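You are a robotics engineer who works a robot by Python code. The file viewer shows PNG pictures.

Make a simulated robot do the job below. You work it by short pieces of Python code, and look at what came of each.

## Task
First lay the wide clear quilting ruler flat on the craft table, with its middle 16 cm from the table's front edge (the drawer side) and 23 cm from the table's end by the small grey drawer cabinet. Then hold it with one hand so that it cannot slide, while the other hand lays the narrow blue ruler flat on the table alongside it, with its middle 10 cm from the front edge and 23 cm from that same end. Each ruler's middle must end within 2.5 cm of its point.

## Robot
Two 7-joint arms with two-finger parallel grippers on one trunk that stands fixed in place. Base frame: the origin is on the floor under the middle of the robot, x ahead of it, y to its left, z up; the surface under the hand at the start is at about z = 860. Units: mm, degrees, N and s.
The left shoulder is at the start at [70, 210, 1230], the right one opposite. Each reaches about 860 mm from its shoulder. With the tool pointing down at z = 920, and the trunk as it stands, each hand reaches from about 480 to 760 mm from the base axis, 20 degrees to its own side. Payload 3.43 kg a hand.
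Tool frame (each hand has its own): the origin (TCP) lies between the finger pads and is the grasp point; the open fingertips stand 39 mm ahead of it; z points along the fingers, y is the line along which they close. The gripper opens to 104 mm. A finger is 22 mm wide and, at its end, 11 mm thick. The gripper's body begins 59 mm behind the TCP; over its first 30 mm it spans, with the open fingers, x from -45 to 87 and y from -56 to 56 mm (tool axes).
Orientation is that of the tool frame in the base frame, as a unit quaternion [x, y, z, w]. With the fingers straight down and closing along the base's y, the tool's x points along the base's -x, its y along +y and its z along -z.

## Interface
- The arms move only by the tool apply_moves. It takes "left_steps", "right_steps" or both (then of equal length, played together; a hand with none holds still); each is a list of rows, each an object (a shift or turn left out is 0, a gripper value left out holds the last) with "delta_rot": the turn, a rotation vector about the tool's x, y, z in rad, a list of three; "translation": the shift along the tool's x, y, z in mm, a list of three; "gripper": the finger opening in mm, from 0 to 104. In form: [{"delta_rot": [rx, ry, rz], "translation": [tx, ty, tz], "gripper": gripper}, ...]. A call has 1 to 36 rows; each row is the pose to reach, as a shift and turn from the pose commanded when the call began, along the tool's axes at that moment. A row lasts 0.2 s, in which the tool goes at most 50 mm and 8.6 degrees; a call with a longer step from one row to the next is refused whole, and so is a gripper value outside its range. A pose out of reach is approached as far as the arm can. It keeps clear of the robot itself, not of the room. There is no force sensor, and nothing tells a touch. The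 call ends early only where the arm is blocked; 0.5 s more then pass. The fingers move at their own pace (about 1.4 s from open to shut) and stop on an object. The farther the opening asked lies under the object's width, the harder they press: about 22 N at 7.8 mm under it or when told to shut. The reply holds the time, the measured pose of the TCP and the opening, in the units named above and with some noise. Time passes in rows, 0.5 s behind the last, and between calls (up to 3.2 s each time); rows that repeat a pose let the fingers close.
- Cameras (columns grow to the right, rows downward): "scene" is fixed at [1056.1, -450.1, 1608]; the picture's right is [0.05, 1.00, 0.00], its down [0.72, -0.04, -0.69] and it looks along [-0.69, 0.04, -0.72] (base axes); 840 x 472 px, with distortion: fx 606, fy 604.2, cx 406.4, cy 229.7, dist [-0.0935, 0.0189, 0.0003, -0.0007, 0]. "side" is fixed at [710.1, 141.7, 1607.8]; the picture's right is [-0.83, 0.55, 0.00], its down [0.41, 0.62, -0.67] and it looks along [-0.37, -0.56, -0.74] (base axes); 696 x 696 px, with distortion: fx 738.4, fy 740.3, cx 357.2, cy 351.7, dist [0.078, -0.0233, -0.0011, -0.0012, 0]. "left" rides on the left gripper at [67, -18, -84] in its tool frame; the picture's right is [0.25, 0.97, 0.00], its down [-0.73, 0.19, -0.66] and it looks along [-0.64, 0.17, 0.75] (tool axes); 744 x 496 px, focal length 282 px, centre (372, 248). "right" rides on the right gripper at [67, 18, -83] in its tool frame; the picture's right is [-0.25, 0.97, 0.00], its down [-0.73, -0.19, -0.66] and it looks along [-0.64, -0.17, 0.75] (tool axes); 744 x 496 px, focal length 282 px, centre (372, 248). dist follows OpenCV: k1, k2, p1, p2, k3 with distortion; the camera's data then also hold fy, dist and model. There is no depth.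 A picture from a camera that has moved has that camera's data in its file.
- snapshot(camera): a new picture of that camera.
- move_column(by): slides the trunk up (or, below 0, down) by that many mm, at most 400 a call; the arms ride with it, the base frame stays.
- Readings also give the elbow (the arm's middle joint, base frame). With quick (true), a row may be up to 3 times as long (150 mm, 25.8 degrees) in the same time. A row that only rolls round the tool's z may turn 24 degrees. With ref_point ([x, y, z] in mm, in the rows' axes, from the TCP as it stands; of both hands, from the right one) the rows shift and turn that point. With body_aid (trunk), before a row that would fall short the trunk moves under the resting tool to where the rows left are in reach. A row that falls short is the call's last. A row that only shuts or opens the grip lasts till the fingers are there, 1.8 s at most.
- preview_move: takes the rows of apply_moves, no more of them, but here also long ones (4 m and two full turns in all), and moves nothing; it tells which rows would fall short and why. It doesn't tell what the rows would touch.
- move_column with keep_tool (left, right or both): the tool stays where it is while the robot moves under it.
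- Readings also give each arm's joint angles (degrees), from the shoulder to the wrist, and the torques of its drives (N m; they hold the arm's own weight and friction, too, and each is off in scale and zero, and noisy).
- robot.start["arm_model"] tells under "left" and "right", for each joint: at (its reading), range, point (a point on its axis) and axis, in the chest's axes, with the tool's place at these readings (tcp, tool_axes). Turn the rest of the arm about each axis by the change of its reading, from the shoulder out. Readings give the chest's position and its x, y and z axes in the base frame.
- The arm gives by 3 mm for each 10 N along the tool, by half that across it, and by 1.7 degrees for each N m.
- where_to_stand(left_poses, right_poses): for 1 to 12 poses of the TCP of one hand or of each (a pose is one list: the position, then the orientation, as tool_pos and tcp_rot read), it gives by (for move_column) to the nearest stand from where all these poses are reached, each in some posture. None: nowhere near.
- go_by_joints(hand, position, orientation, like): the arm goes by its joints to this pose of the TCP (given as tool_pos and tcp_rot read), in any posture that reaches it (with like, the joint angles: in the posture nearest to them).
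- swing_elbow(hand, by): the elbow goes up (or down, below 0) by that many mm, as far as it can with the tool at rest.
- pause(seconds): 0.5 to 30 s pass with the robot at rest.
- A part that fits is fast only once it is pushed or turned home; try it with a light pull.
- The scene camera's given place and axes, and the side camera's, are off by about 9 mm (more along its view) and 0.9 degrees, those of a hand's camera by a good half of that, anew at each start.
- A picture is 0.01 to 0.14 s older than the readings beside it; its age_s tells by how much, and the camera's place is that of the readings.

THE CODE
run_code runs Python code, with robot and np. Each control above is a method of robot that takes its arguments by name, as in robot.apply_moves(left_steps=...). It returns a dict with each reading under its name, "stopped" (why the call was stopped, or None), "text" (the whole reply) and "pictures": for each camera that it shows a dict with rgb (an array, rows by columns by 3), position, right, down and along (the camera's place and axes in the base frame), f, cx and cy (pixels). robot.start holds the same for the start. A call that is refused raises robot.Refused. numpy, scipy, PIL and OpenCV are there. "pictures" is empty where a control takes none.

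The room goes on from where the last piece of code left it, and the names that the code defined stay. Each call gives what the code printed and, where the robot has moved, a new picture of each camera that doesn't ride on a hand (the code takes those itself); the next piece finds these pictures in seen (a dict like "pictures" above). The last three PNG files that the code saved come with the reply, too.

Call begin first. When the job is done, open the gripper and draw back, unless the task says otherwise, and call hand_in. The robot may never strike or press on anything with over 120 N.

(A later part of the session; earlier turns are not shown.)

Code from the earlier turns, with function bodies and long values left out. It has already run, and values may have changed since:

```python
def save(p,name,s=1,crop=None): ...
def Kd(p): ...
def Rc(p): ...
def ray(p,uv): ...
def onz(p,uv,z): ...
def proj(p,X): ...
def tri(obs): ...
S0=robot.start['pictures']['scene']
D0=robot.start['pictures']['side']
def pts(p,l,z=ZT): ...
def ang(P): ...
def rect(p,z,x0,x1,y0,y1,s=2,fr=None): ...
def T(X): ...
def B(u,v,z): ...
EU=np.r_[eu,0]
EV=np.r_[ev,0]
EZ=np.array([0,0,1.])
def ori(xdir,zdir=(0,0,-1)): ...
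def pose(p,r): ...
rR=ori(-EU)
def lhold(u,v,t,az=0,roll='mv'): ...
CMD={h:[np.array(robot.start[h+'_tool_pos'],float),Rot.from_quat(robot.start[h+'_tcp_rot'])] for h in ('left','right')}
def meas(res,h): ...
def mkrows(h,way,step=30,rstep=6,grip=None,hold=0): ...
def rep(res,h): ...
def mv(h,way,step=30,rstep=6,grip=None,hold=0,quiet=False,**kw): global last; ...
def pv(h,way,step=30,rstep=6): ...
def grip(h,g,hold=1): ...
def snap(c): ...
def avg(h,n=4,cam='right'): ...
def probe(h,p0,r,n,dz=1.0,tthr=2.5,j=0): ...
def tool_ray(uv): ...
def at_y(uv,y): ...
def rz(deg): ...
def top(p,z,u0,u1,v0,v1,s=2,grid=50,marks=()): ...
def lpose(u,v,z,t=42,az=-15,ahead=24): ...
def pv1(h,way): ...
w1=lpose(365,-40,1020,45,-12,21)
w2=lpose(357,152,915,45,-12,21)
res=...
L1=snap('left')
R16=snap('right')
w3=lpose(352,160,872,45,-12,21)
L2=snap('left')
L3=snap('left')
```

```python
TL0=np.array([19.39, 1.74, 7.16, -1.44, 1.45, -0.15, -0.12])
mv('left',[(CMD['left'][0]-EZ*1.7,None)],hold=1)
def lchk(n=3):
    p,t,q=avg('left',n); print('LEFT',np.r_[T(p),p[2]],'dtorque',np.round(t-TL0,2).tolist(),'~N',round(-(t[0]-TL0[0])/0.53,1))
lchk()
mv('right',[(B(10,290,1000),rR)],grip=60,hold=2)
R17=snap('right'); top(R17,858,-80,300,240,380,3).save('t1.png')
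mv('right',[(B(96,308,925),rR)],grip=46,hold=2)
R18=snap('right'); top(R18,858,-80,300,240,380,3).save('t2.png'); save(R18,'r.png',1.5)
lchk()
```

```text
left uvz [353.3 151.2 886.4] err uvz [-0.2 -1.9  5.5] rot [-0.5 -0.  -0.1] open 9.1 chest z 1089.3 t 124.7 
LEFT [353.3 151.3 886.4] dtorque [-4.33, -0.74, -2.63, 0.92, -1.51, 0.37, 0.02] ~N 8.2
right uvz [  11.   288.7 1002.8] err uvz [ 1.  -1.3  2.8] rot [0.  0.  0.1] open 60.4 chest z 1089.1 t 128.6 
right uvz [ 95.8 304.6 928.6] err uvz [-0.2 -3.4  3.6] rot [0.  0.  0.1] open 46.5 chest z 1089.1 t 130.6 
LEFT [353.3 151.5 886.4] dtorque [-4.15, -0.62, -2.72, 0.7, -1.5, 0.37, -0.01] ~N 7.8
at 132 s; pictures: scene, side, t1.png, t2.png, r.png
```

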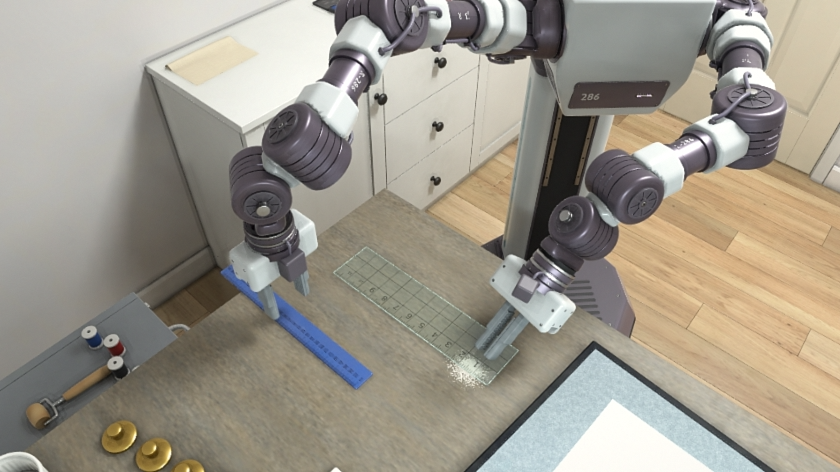

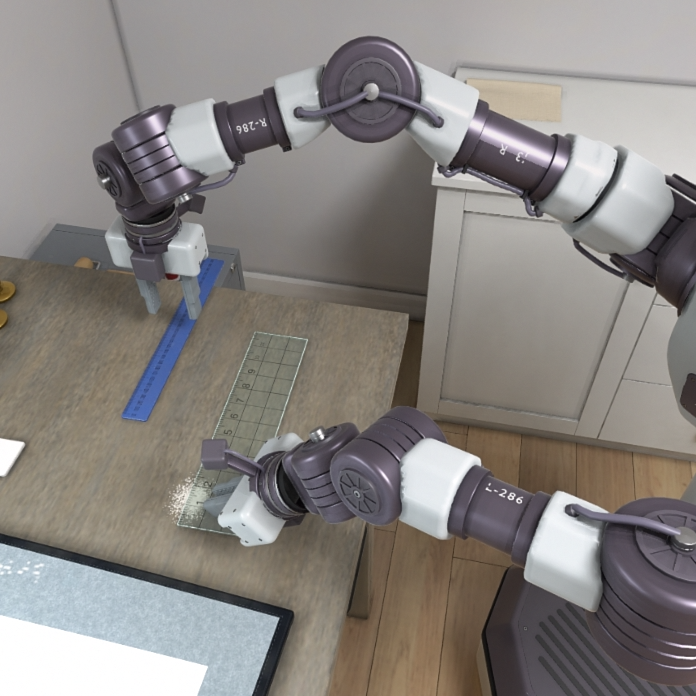

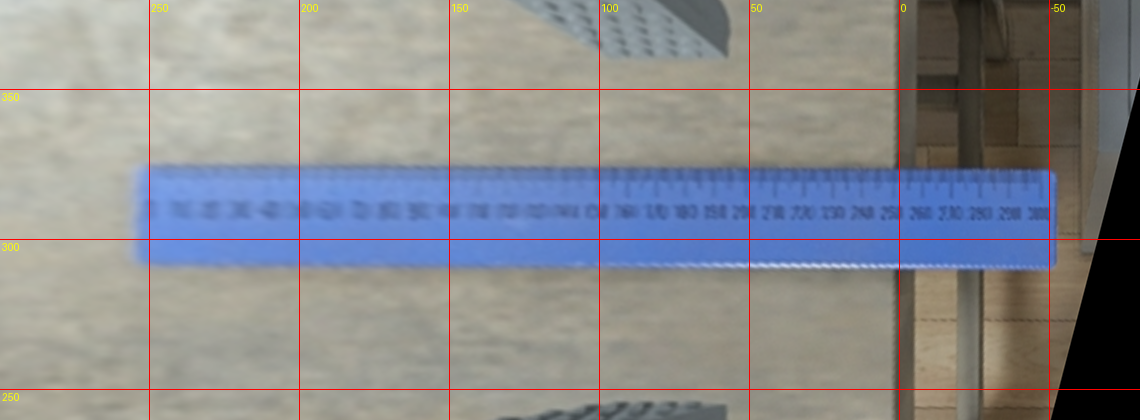

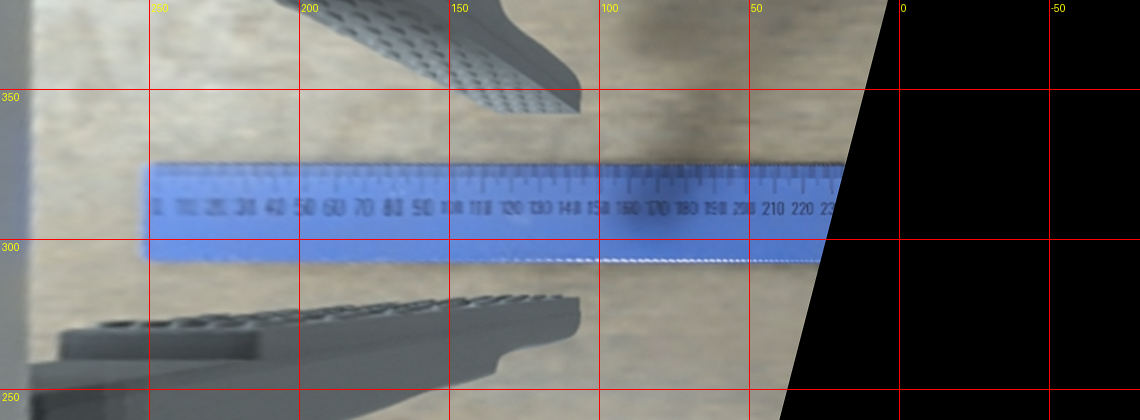

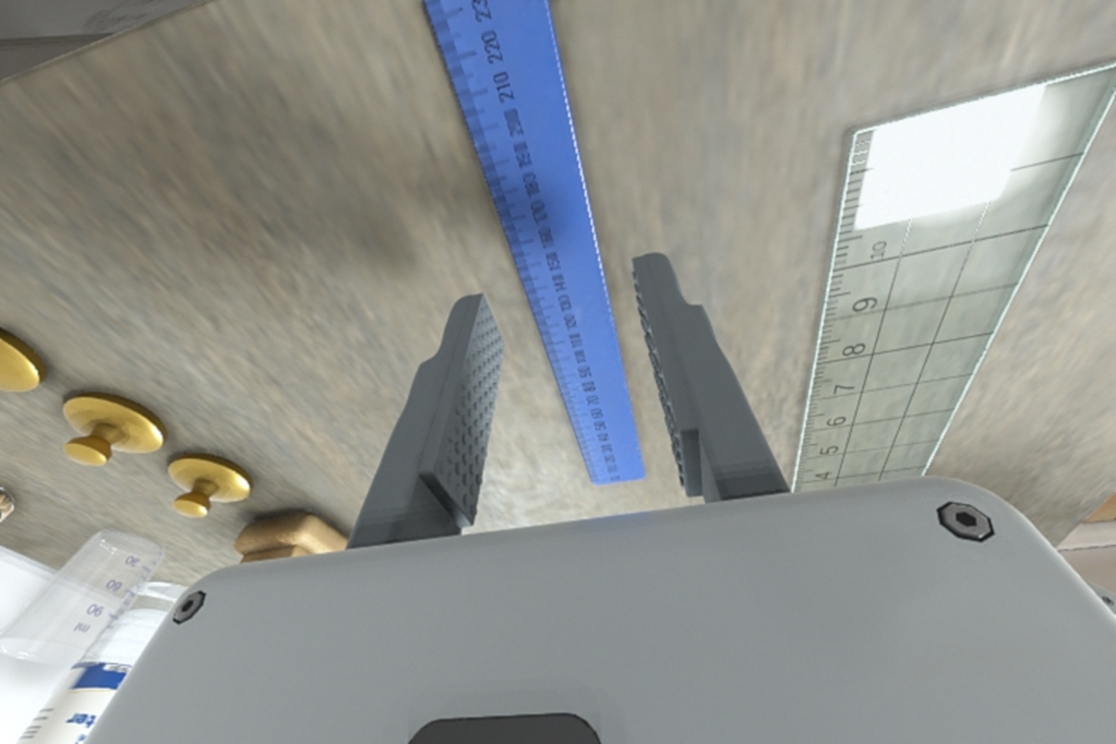

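```python
mv('left',[(CMD['left'][0]-EZ*1.2,None)],hold=1)
rb=rz(-0.2)
mv('right',[(B(98,310,900),rb)],step=8,hold=1)
mv('right',[(B(98,310,889.5),rb)],step=4,hold=2)
p,t,q=avg('right',3); print(np.r_[T(p),p[2]],t); TR0=t
R19=snap('right'); save(R19,'r.png',1.5); save(R19,'r2.png',5,(270,110,490,290))
lchk()
```

```text
left uvz [353.3 151.5 886.3] err uvz [-0.2 -1.6  6.6] rot [-0.7 -0.   0. ] open 9.1 chest z 1089.2 t 132.6 
right uvz [ 96.3 308.5 903.7] err uvz [-1.7 -1.5  3.7] rot [ 0.1 -0.1  0.3] open 46.5 chest z 1089.2 t 133.8 
right uvz [ 98.2 308.7 892.1] err uvz [ 0.2 -1.3  2.6] rot [ 0.1 -0.1  0.3] open 46.5 chest z 1089.1 t 134.9 
[ 98.3 308.7 892.2] [18.5  8.6  2.3 -4.9  0.   0.1  0. ]
LEFT [353.3 151.9 886.7] dtorque [-6.27, -1.31, -3.57, 1.53, -2.22, 0.77, 0.01] ~N 11.8
at 138 s; pictures: scene, side, r.png, r2.png
```

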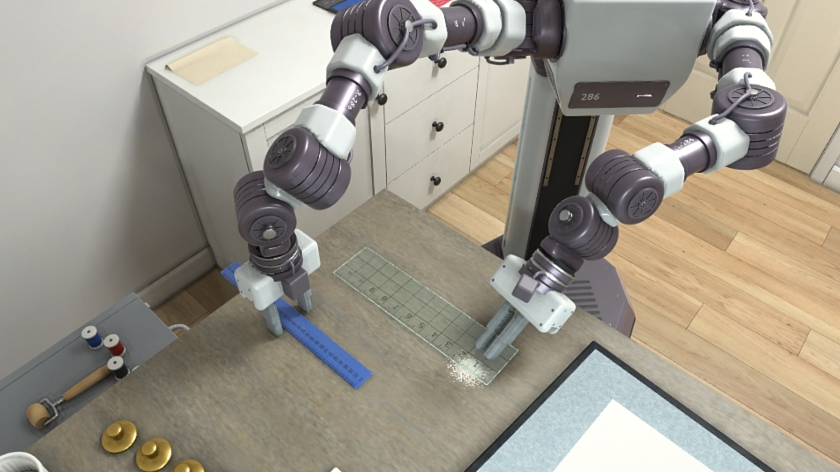

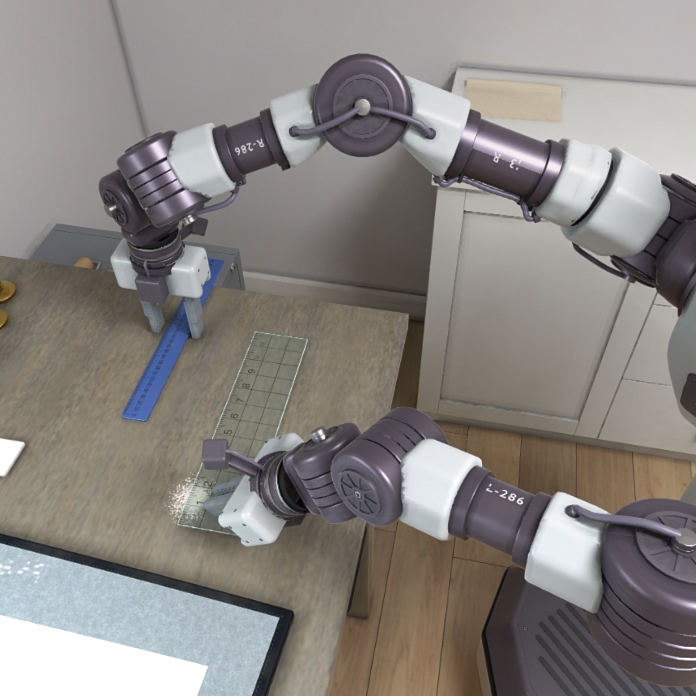

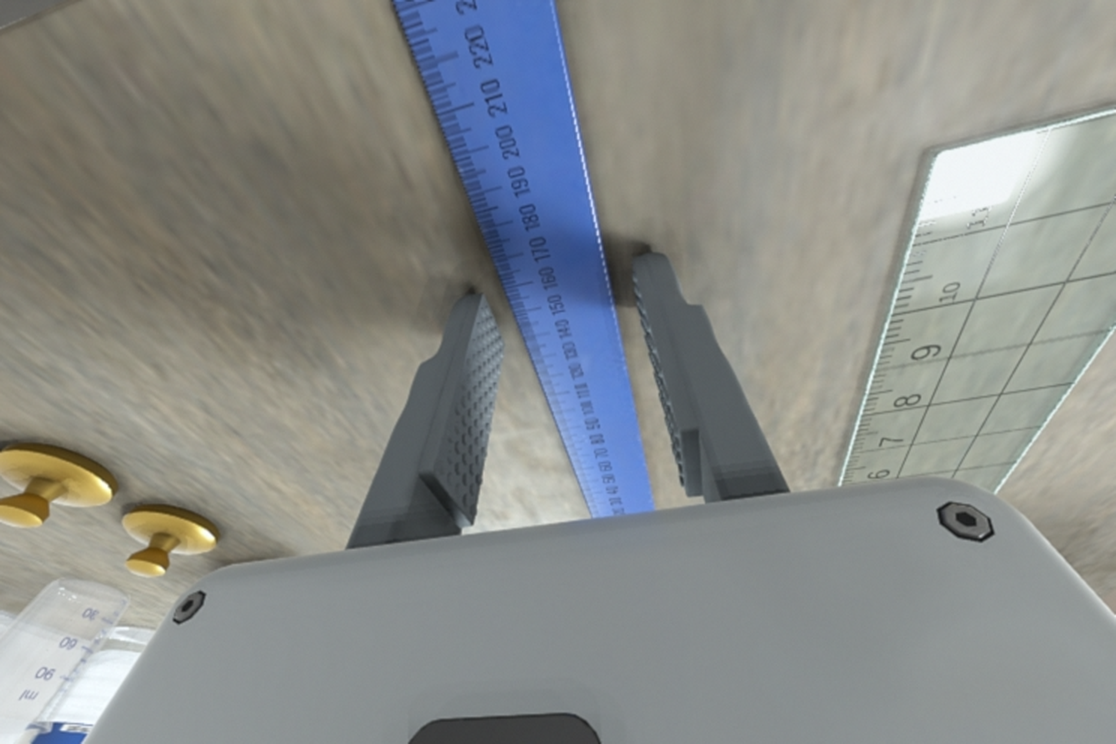

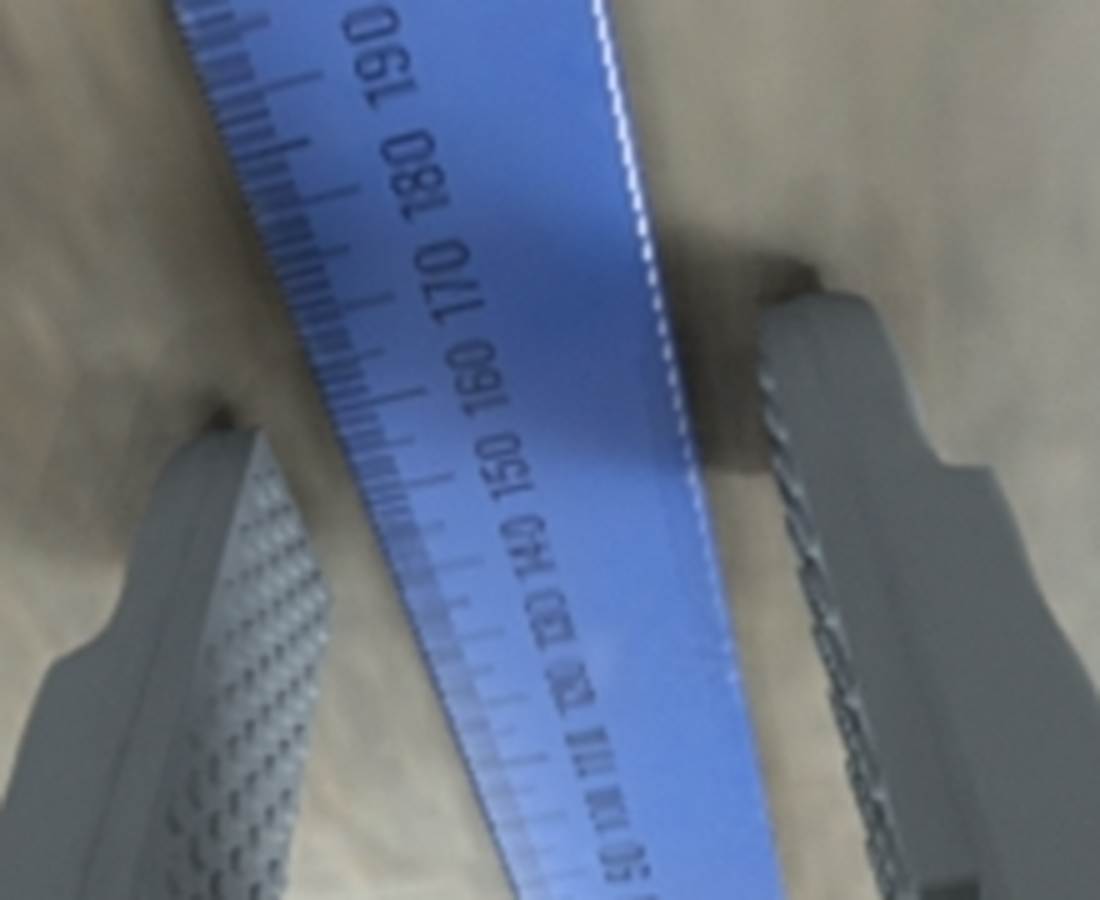

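```python
mv('right',[(B(98,310,885),rb)],step=2,grip=40,hold=2)
p,t,q=avg('right',2); print(np.r_[T(p),p[2]],t-TR0)
mv('right',[(B(98,310,882.3),rb)],hold=1)
p,t,q=avg('right',2); print(np.r_[T(p),p[2]],t-TR0)
mv('right',[(B(98,310,882.3),rb)],grip=20,hold=4)
p,t,q=avg('right',2); print(np.r_[T(p),p[2]],t-TR0)
R20=snap('right'); save(R20,'r0.png',5,(270,110,490,290))
mv('right',[(B(98,310,896),rb)],step=3,hold=2)
R21=snap('right'); save(R21,'r.png',1.5); save(R21,'r2.png',5,(270,110,490,290))
```

```text
right uvz [ 98.9 307.3 887.5] err uvz [ 0.9 -2.7  2.5] rot [ 0.2  0.1 -0.2] open 40.4 chest z 1089.1 t 139.0 
[ 98.8 307.4 887.7] [-0.4 -0.4 -0.1  0.1  0.   0.   0. ]
right uvz [ 99.  307.7 887.2] err uvz [ 1.  -2.3  4.9] rot [ 0.1  0.  -0.2] open 39.9 chest z 1089.6 t 140.5 
[ 99.  307.7 887.2] [-2.9 -1.  -0.8  0.5 -0.  -0.2 -0. ]
right uvz [ 97.  308.1 886.9] err uvz [-1.  -1.9  4.6] rot [ 0.   0.  -0.2] open 34.0 chest z 1089.5 t 143.1 
[ 96.9 308.2 886.9] [-1.1 -0.7 -0.3  0.6 -0.1 -0.1  0. ]
right uvz [ 97.2 308.5 899.6] err uvz [-0.8 -1.5  3.6] rot [ 0.   0.  -0.2] open 34.0 chest z 1089.5 t 145.6
at 146 s; pictures: scene, side, r0.png, r.png, r2.png
```

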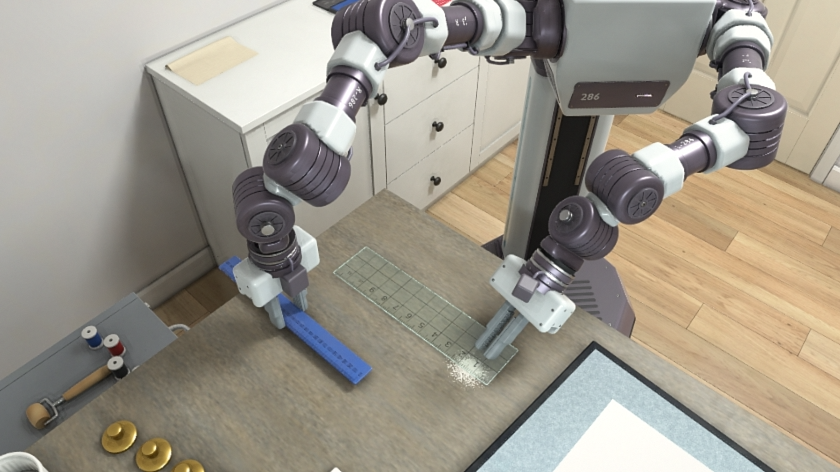

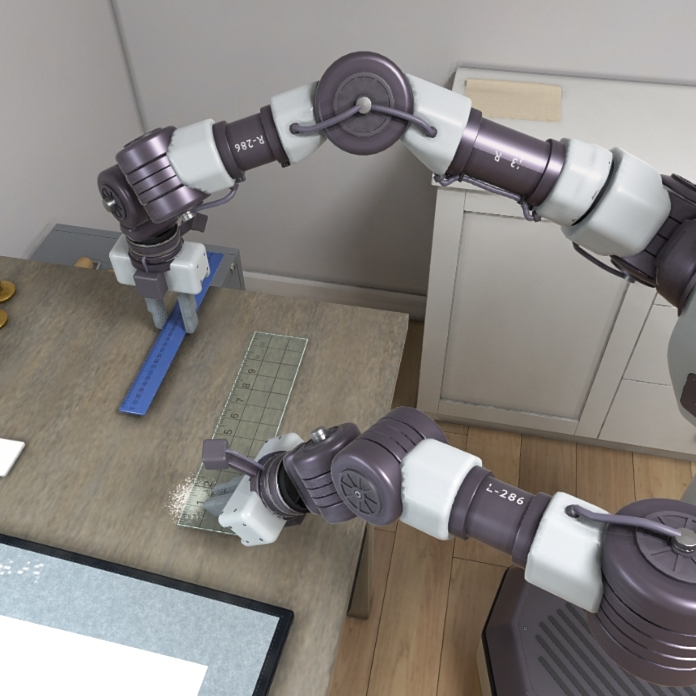

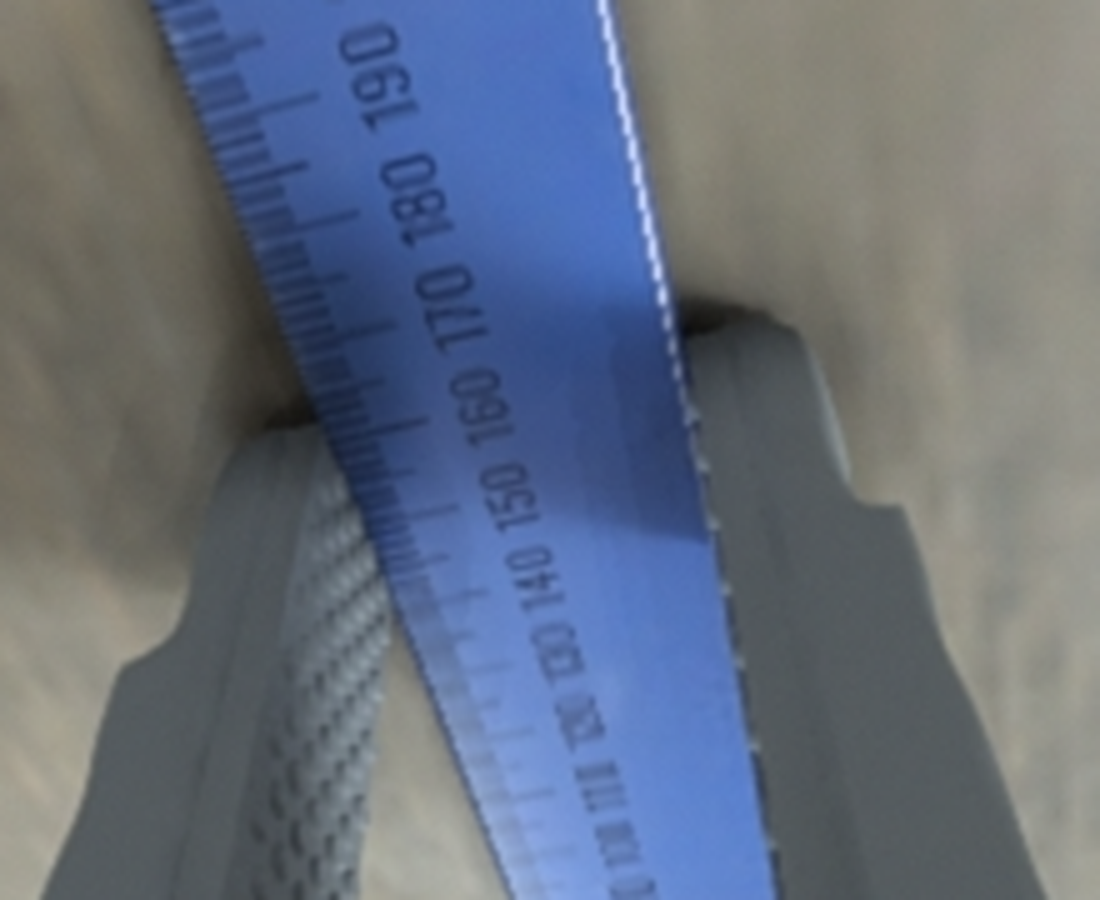

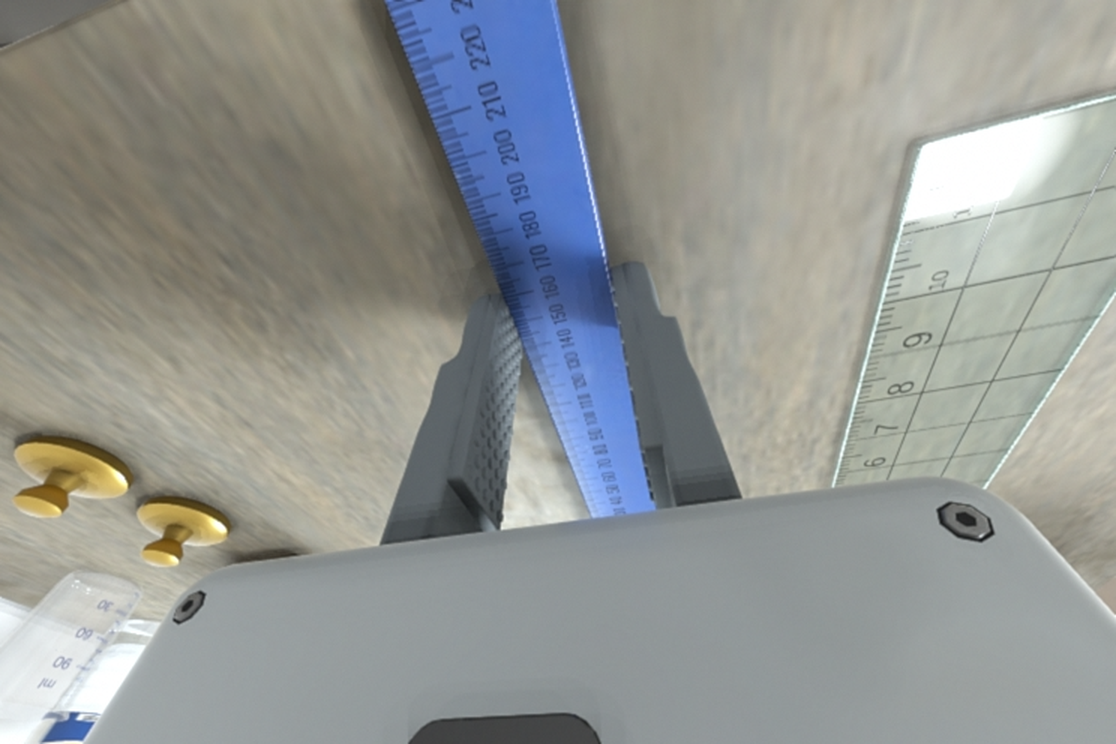

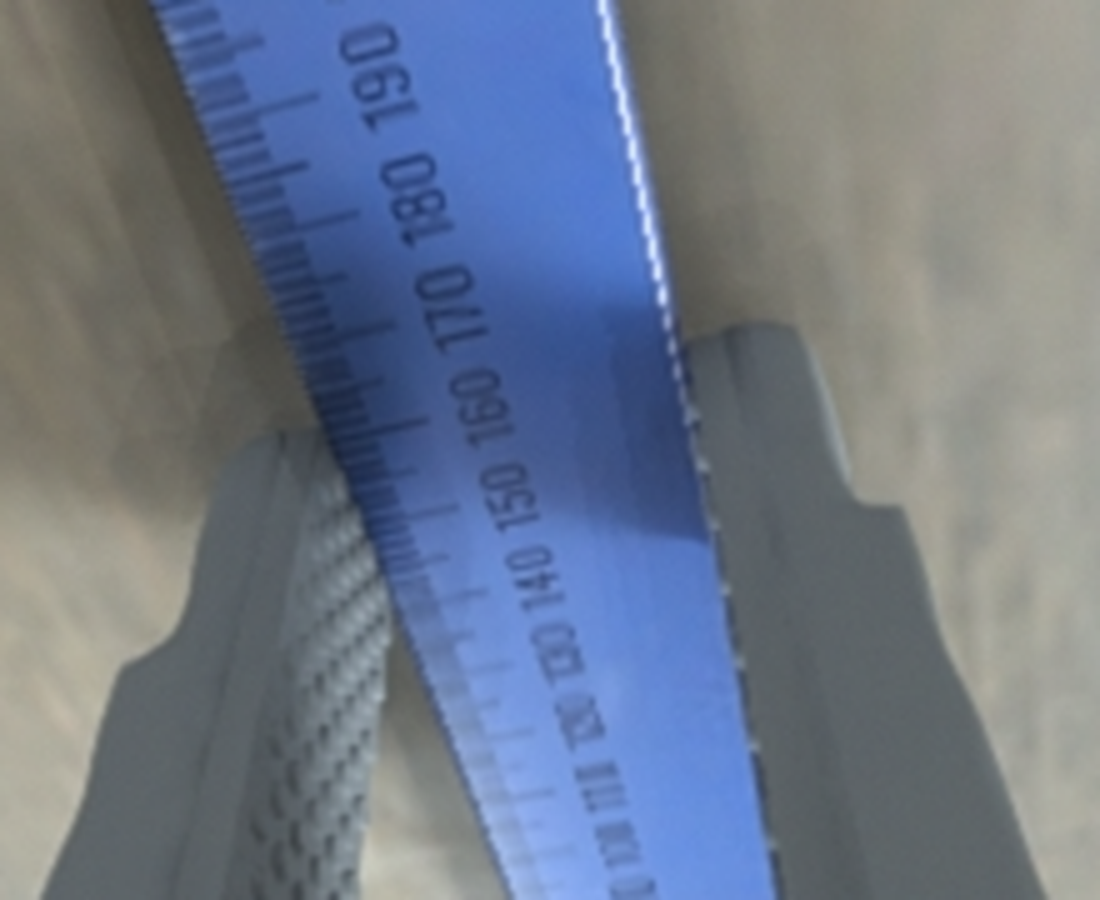

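```python
print(pv1('right',[(B(98,310,903),rb),(B(98,96,903),rR),(B(98,96,894),rR),(B(231,96,894),rR),(B(231,96,882),rR),(B(231,96,930),rR)]))
mv('right',[(B(98,310,903),rb),(B(98,96,903),rR)],step=14,hold=2)
lchk()
R22=snap('right'); save(R22,'r.png',1.5)
```

```text
every row is in reach
right uvz [ 98.   92.2 906.3] err uvz [-0.  -3.8  3.3] rot [0.  0.  0.1] open 34.0 chest z 1089.5 t 149.7 
LEFT [353.1 152.1 887. ] dtorque [-6.19, -0.98, -3.78, 1.31, -2.32, 0.69, -0.01] ~N 11.7
at 151 s; pictures: scene, side, r.png
```

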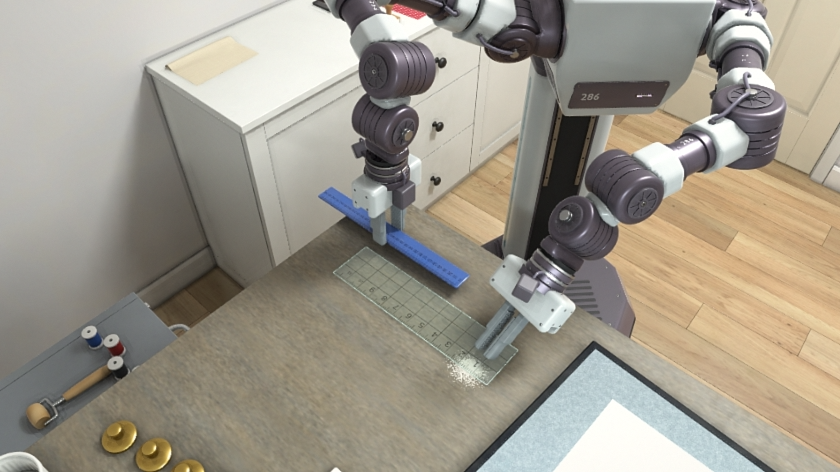

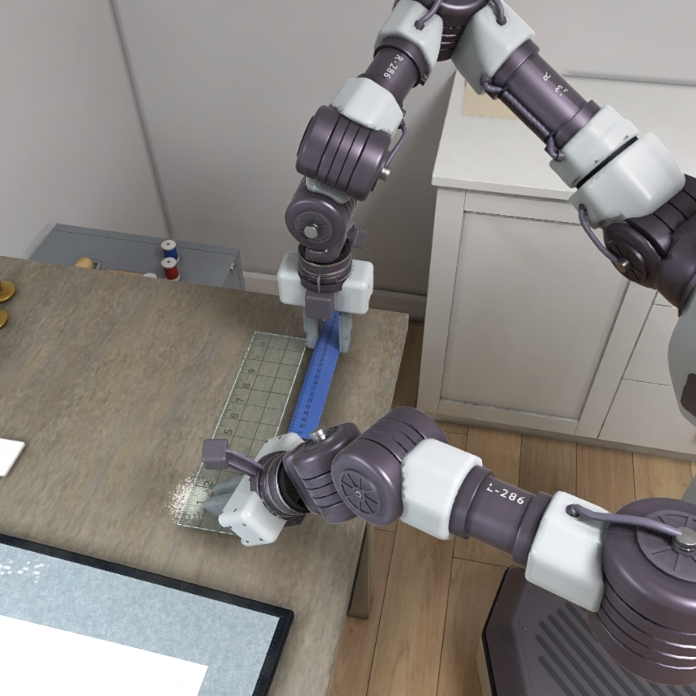

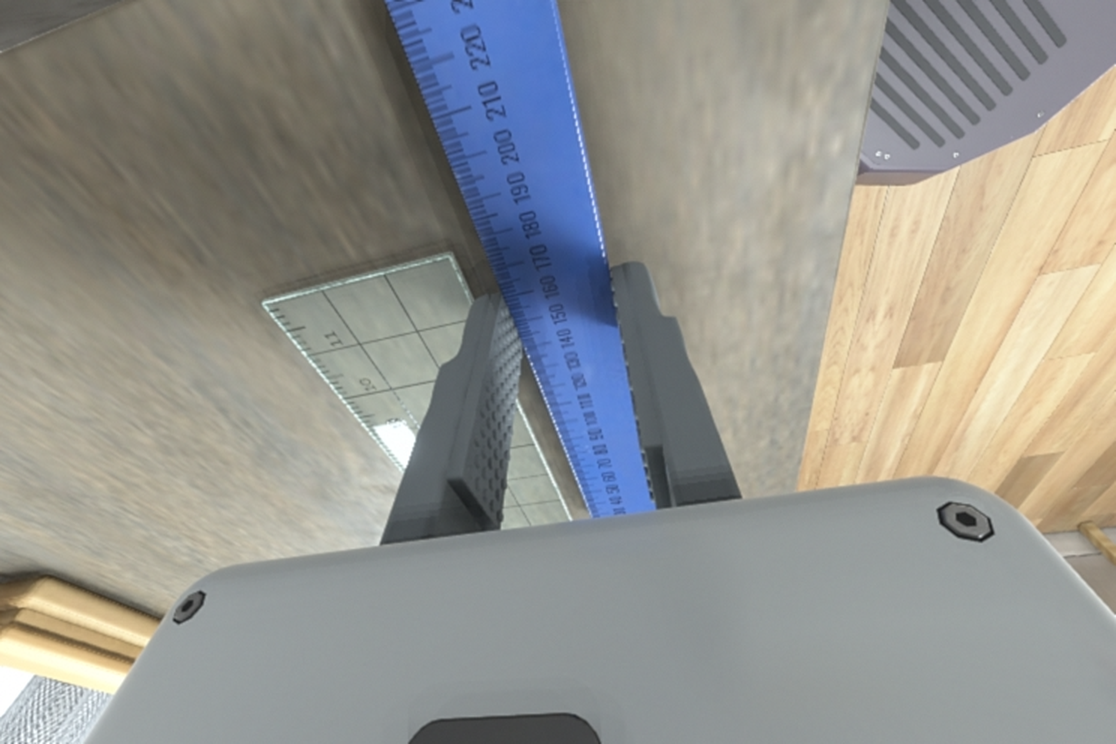

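```python
mv('right',[(B(98,96,893),rR),(B(190,96,893),rR)],step=10,hold=2)
lchk(2)
R23=snap('right'); save(R23,'r.png',1.5)
L4=snap('left'); save(L4,'l.png',1.5)
```

```text
right uvz [189.3  94.5 895.2] err uvz [-0.7 -1.5  2.2] rot [-0.   0.1  0.1] open 34.0 chest z 1089.5 t 154.7 
LEFT [353.  152.1 887. ] dtorque [-6.12, -1.02, -3.68, 1.26, -2.29, 0.67, 0.01] ~N 11.6
at 156 s; pictures: scene, side, r.png, l.png
```

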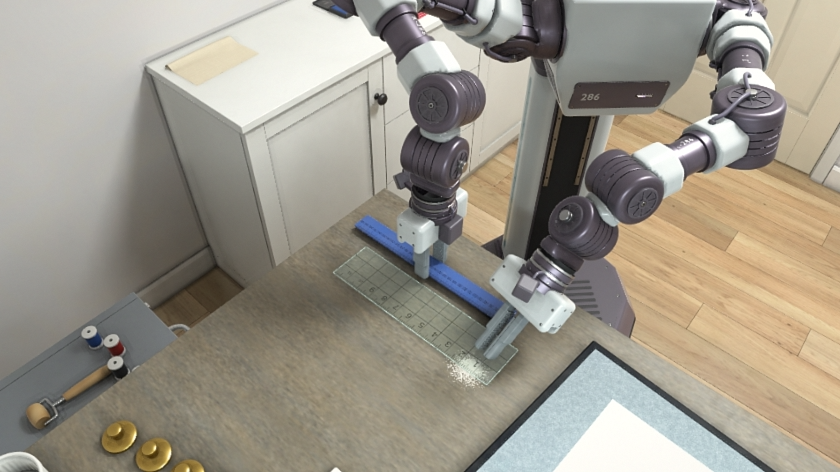

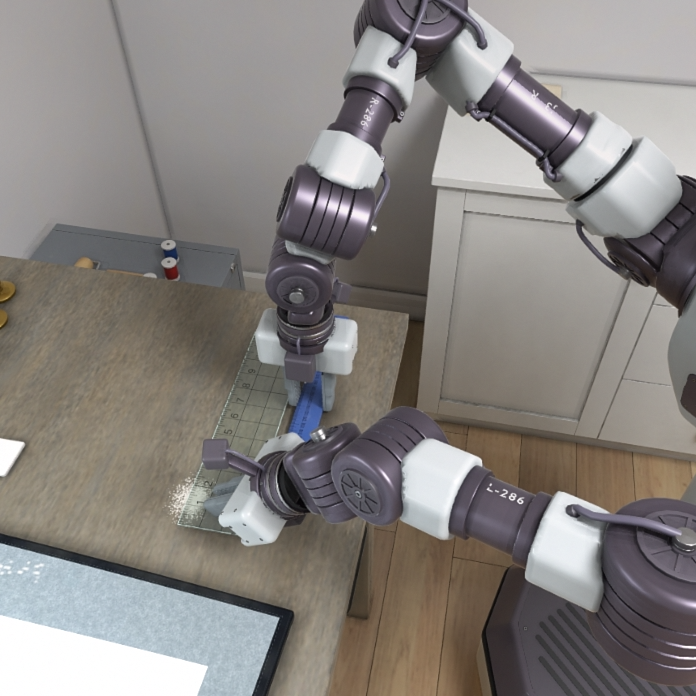

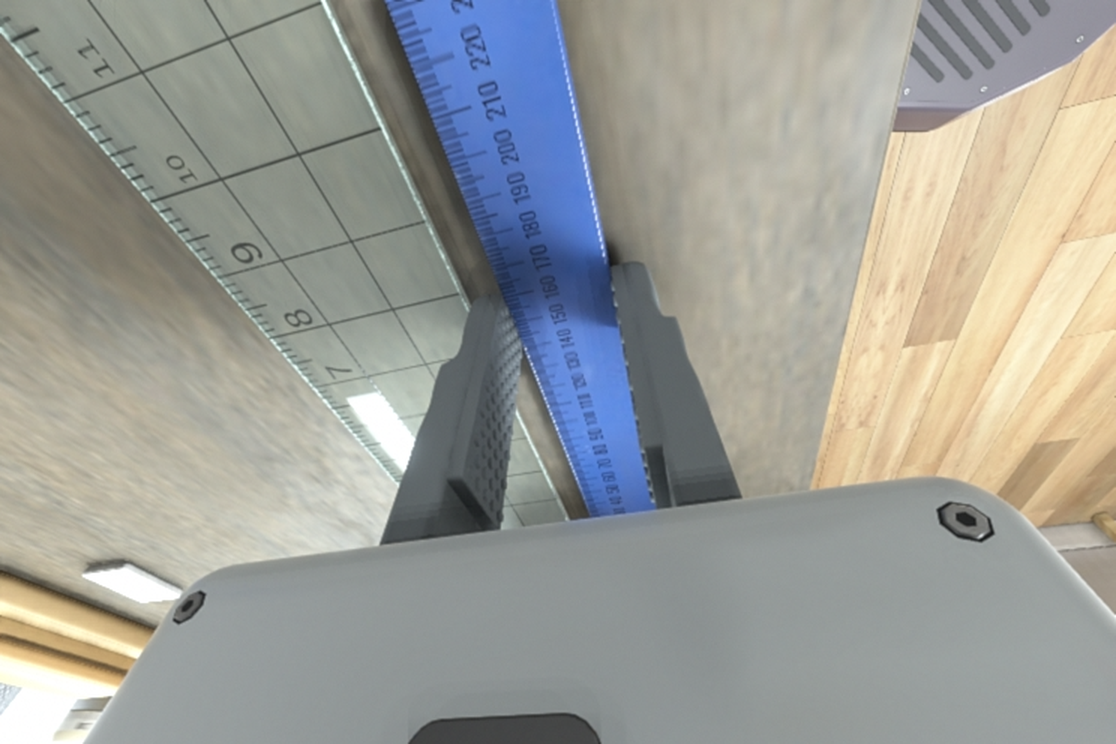

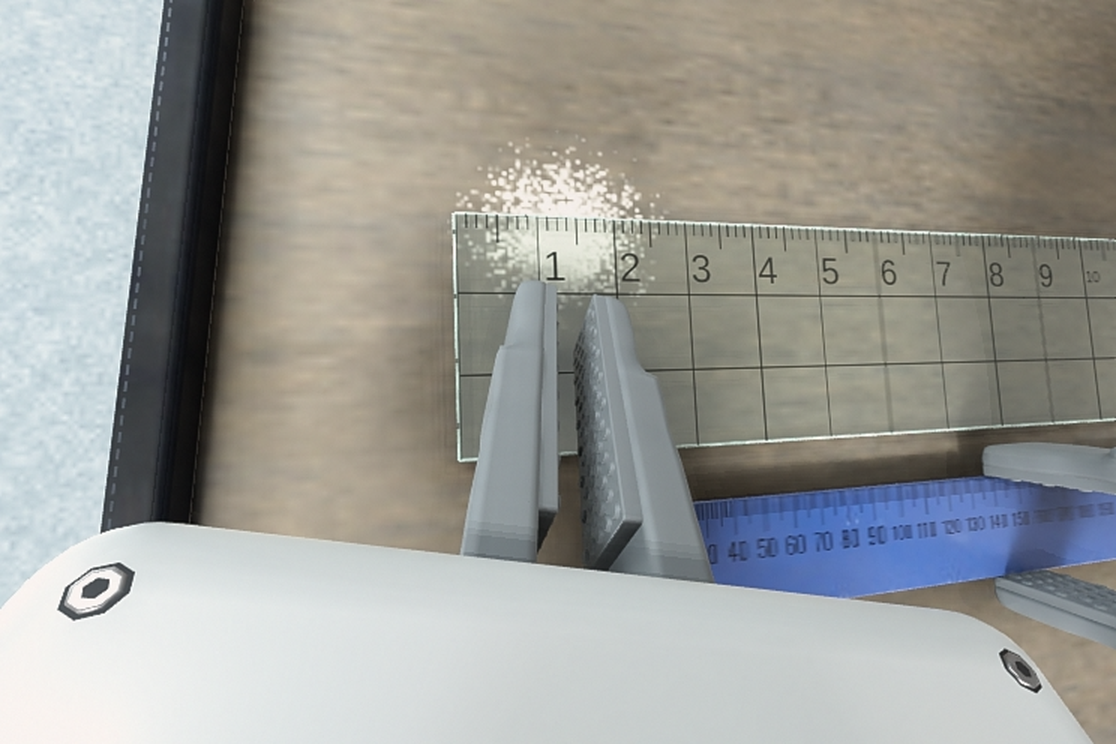

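```python
mv('right',[(B(231,96.5,893),rR)],step=8,hold=2)
mv('right',[(B(231,96.5,887),rR)],step=2,hold=2)
p,t,q=avg('right',2); print(np.r_[T(p),p[2]],t); TR0=t
lchk(2)
R24=snap('right'); save(R24,'r.png',1.5)
L5=snap('left'); save(L5,'l.png',1.5)
```

```text
right uvz [229.8  94.3 895. ] err uvz [-1.2 -2.2  2. ] rot [0.  0.  0.1] open 34.0 chest z 1089.4 t 157.4 
right uvz [231.1  96.6 891. ] err uvz [0.1 0.1 4. ] rot [-0.   0.1  0.1] open 34.0 chest z 1089.5 t 158.8 
[231.1  96.6 891. ] [15.6  7.4  6.3 -2.3  0.1  0.2  0. ]
LEFT [353.  152.1 887. ] dtorque [-6.03, -0.94, -3.72, 1.25, -2.3, 0.66, -0.03] ~N 11.4
at 161 s; pictures: scene, side, r.png, l.png
```

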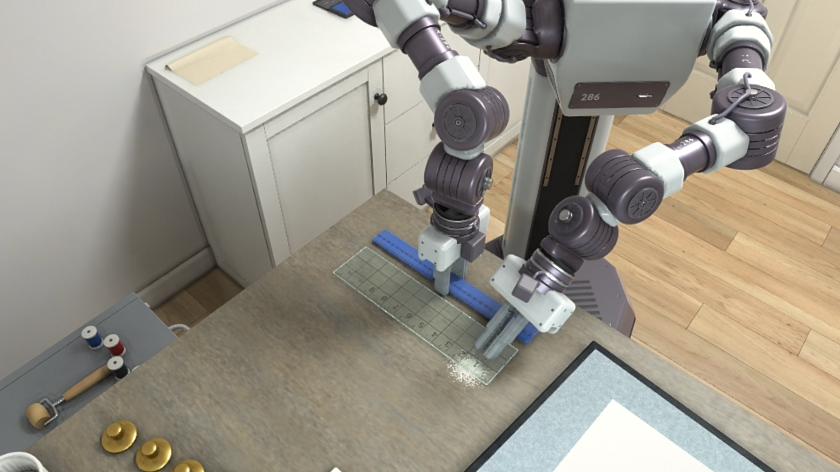

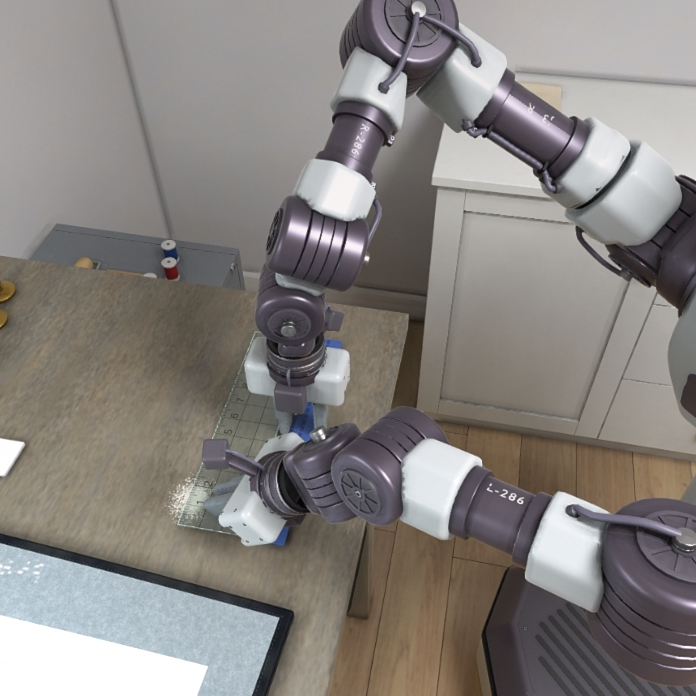

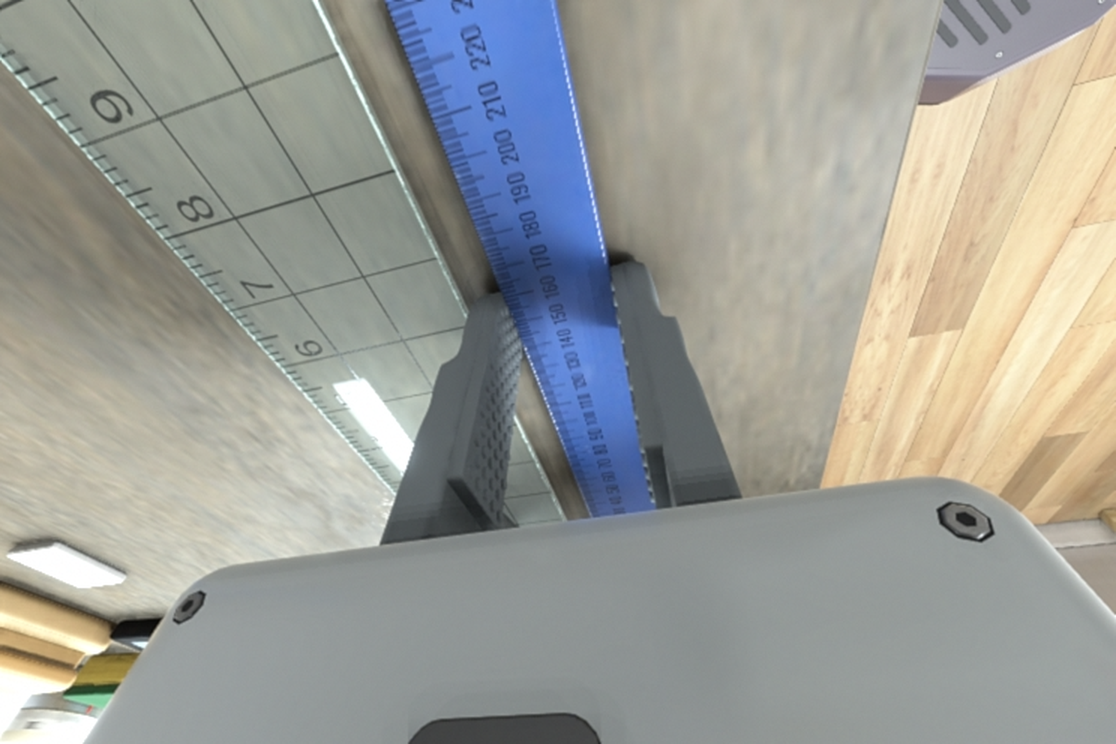

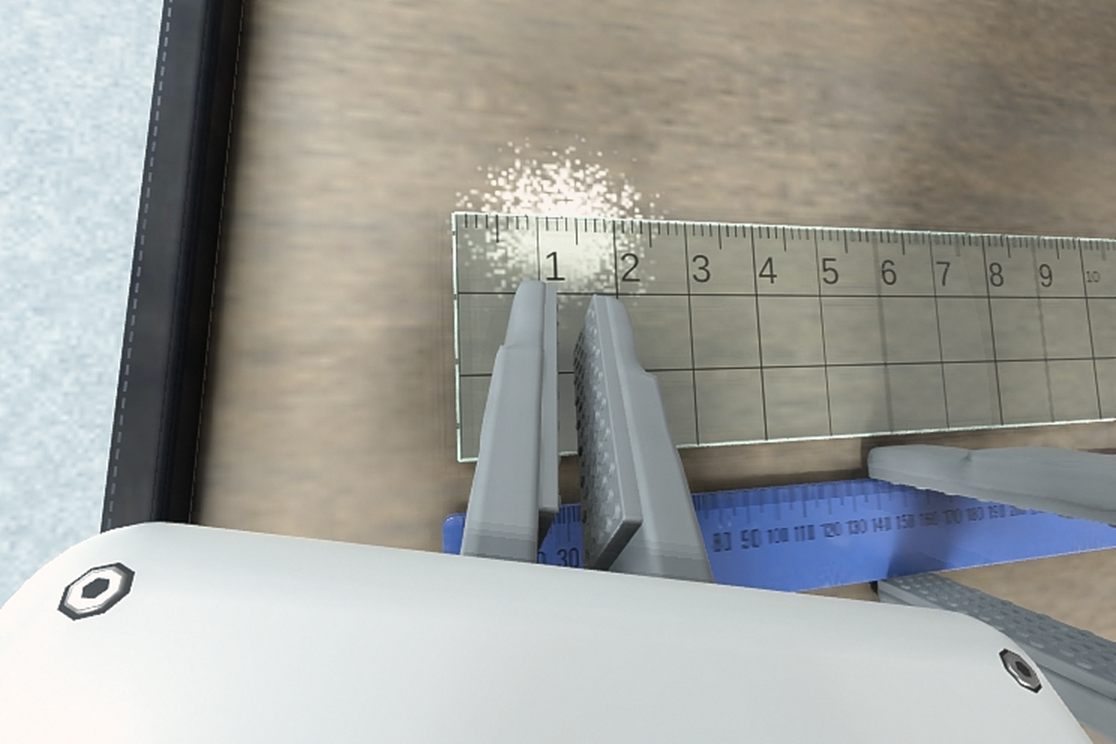

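```python
mv('right',[(B(231,97,883.3),rR)],step=1.5,hold=2)
p,t,q=avg('right',2); print(np.r_[T(p),p[2]],t-TR0)
if p[2]>887.3:
    mv('right',[(B(231,97,882.3),rR)],hold=1); p,t,q=avg('right',2); print(np.r_[T(p),p[2]],t-TR0)
mv('right',[(CMD['right'][0]+EZ*0.7,rR)],grip=39.5,hold=4)
R25=snap('right'); save(R25,'r0.png',1.5)
mv('right',[(B(231,97,896),rR)],step=3,hold=1)
mv('right',[(B(228,97,925),rR)],step=10,hold=1)
lchk(2)
R26=snap('right'); save(R26,'r.png',1.5)
L6=snap('left'); save(L6,'l.png',1.5)
```

```text
right uvz [229.9  95.7 887.6] err uvz [-1.1 -1.3  4.3] rot [-0.   0.1  0.1] open 34.0 chest z 1088.9 t 161.9 
[229.6  95.4 887.6] [-1.5  0.2 -0.7 -0.1 -0.2  0.1  0. ]
right uvz [229.6  95.4 887.6] err uvz [-1.4 -1.6  5.3] rot [0.1 0.1 0.1] open 34.0 chest z 1088.9 t 163.4 
[229.6  95.4 887.5] [-2.  -0.5 -0.9  0.4  0.3 -0.2 -0. ]
right uvz [230.1  96.4 887.8] err uvz [-0.9 -0.6  4.8] rot [0.  0.  0.1] open 38.9 chest z 1088.9 t 165.8 
right uvz [230.6  96.4 897.2] err uvz [-0.4 -0.6  1.2] rot [0.  0.  0.1] open 40.1 chest z 1088.9 t 167.1 
right uvz [228.9  95.  926.7] err uvz [ 0.9 -2.   1.7] rot [0.  0.  0.1] open 40.1 chest z 1090.4 t 168.2 
LEFT [352.9 152.  887. ] dtorque [-6.23, -0.9, -3.82, 1.12, -2.26, 0.65, -0.01] ~N 11.7
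at 169 s; pictures: scene, side, r0.png, r.png, l.png
```

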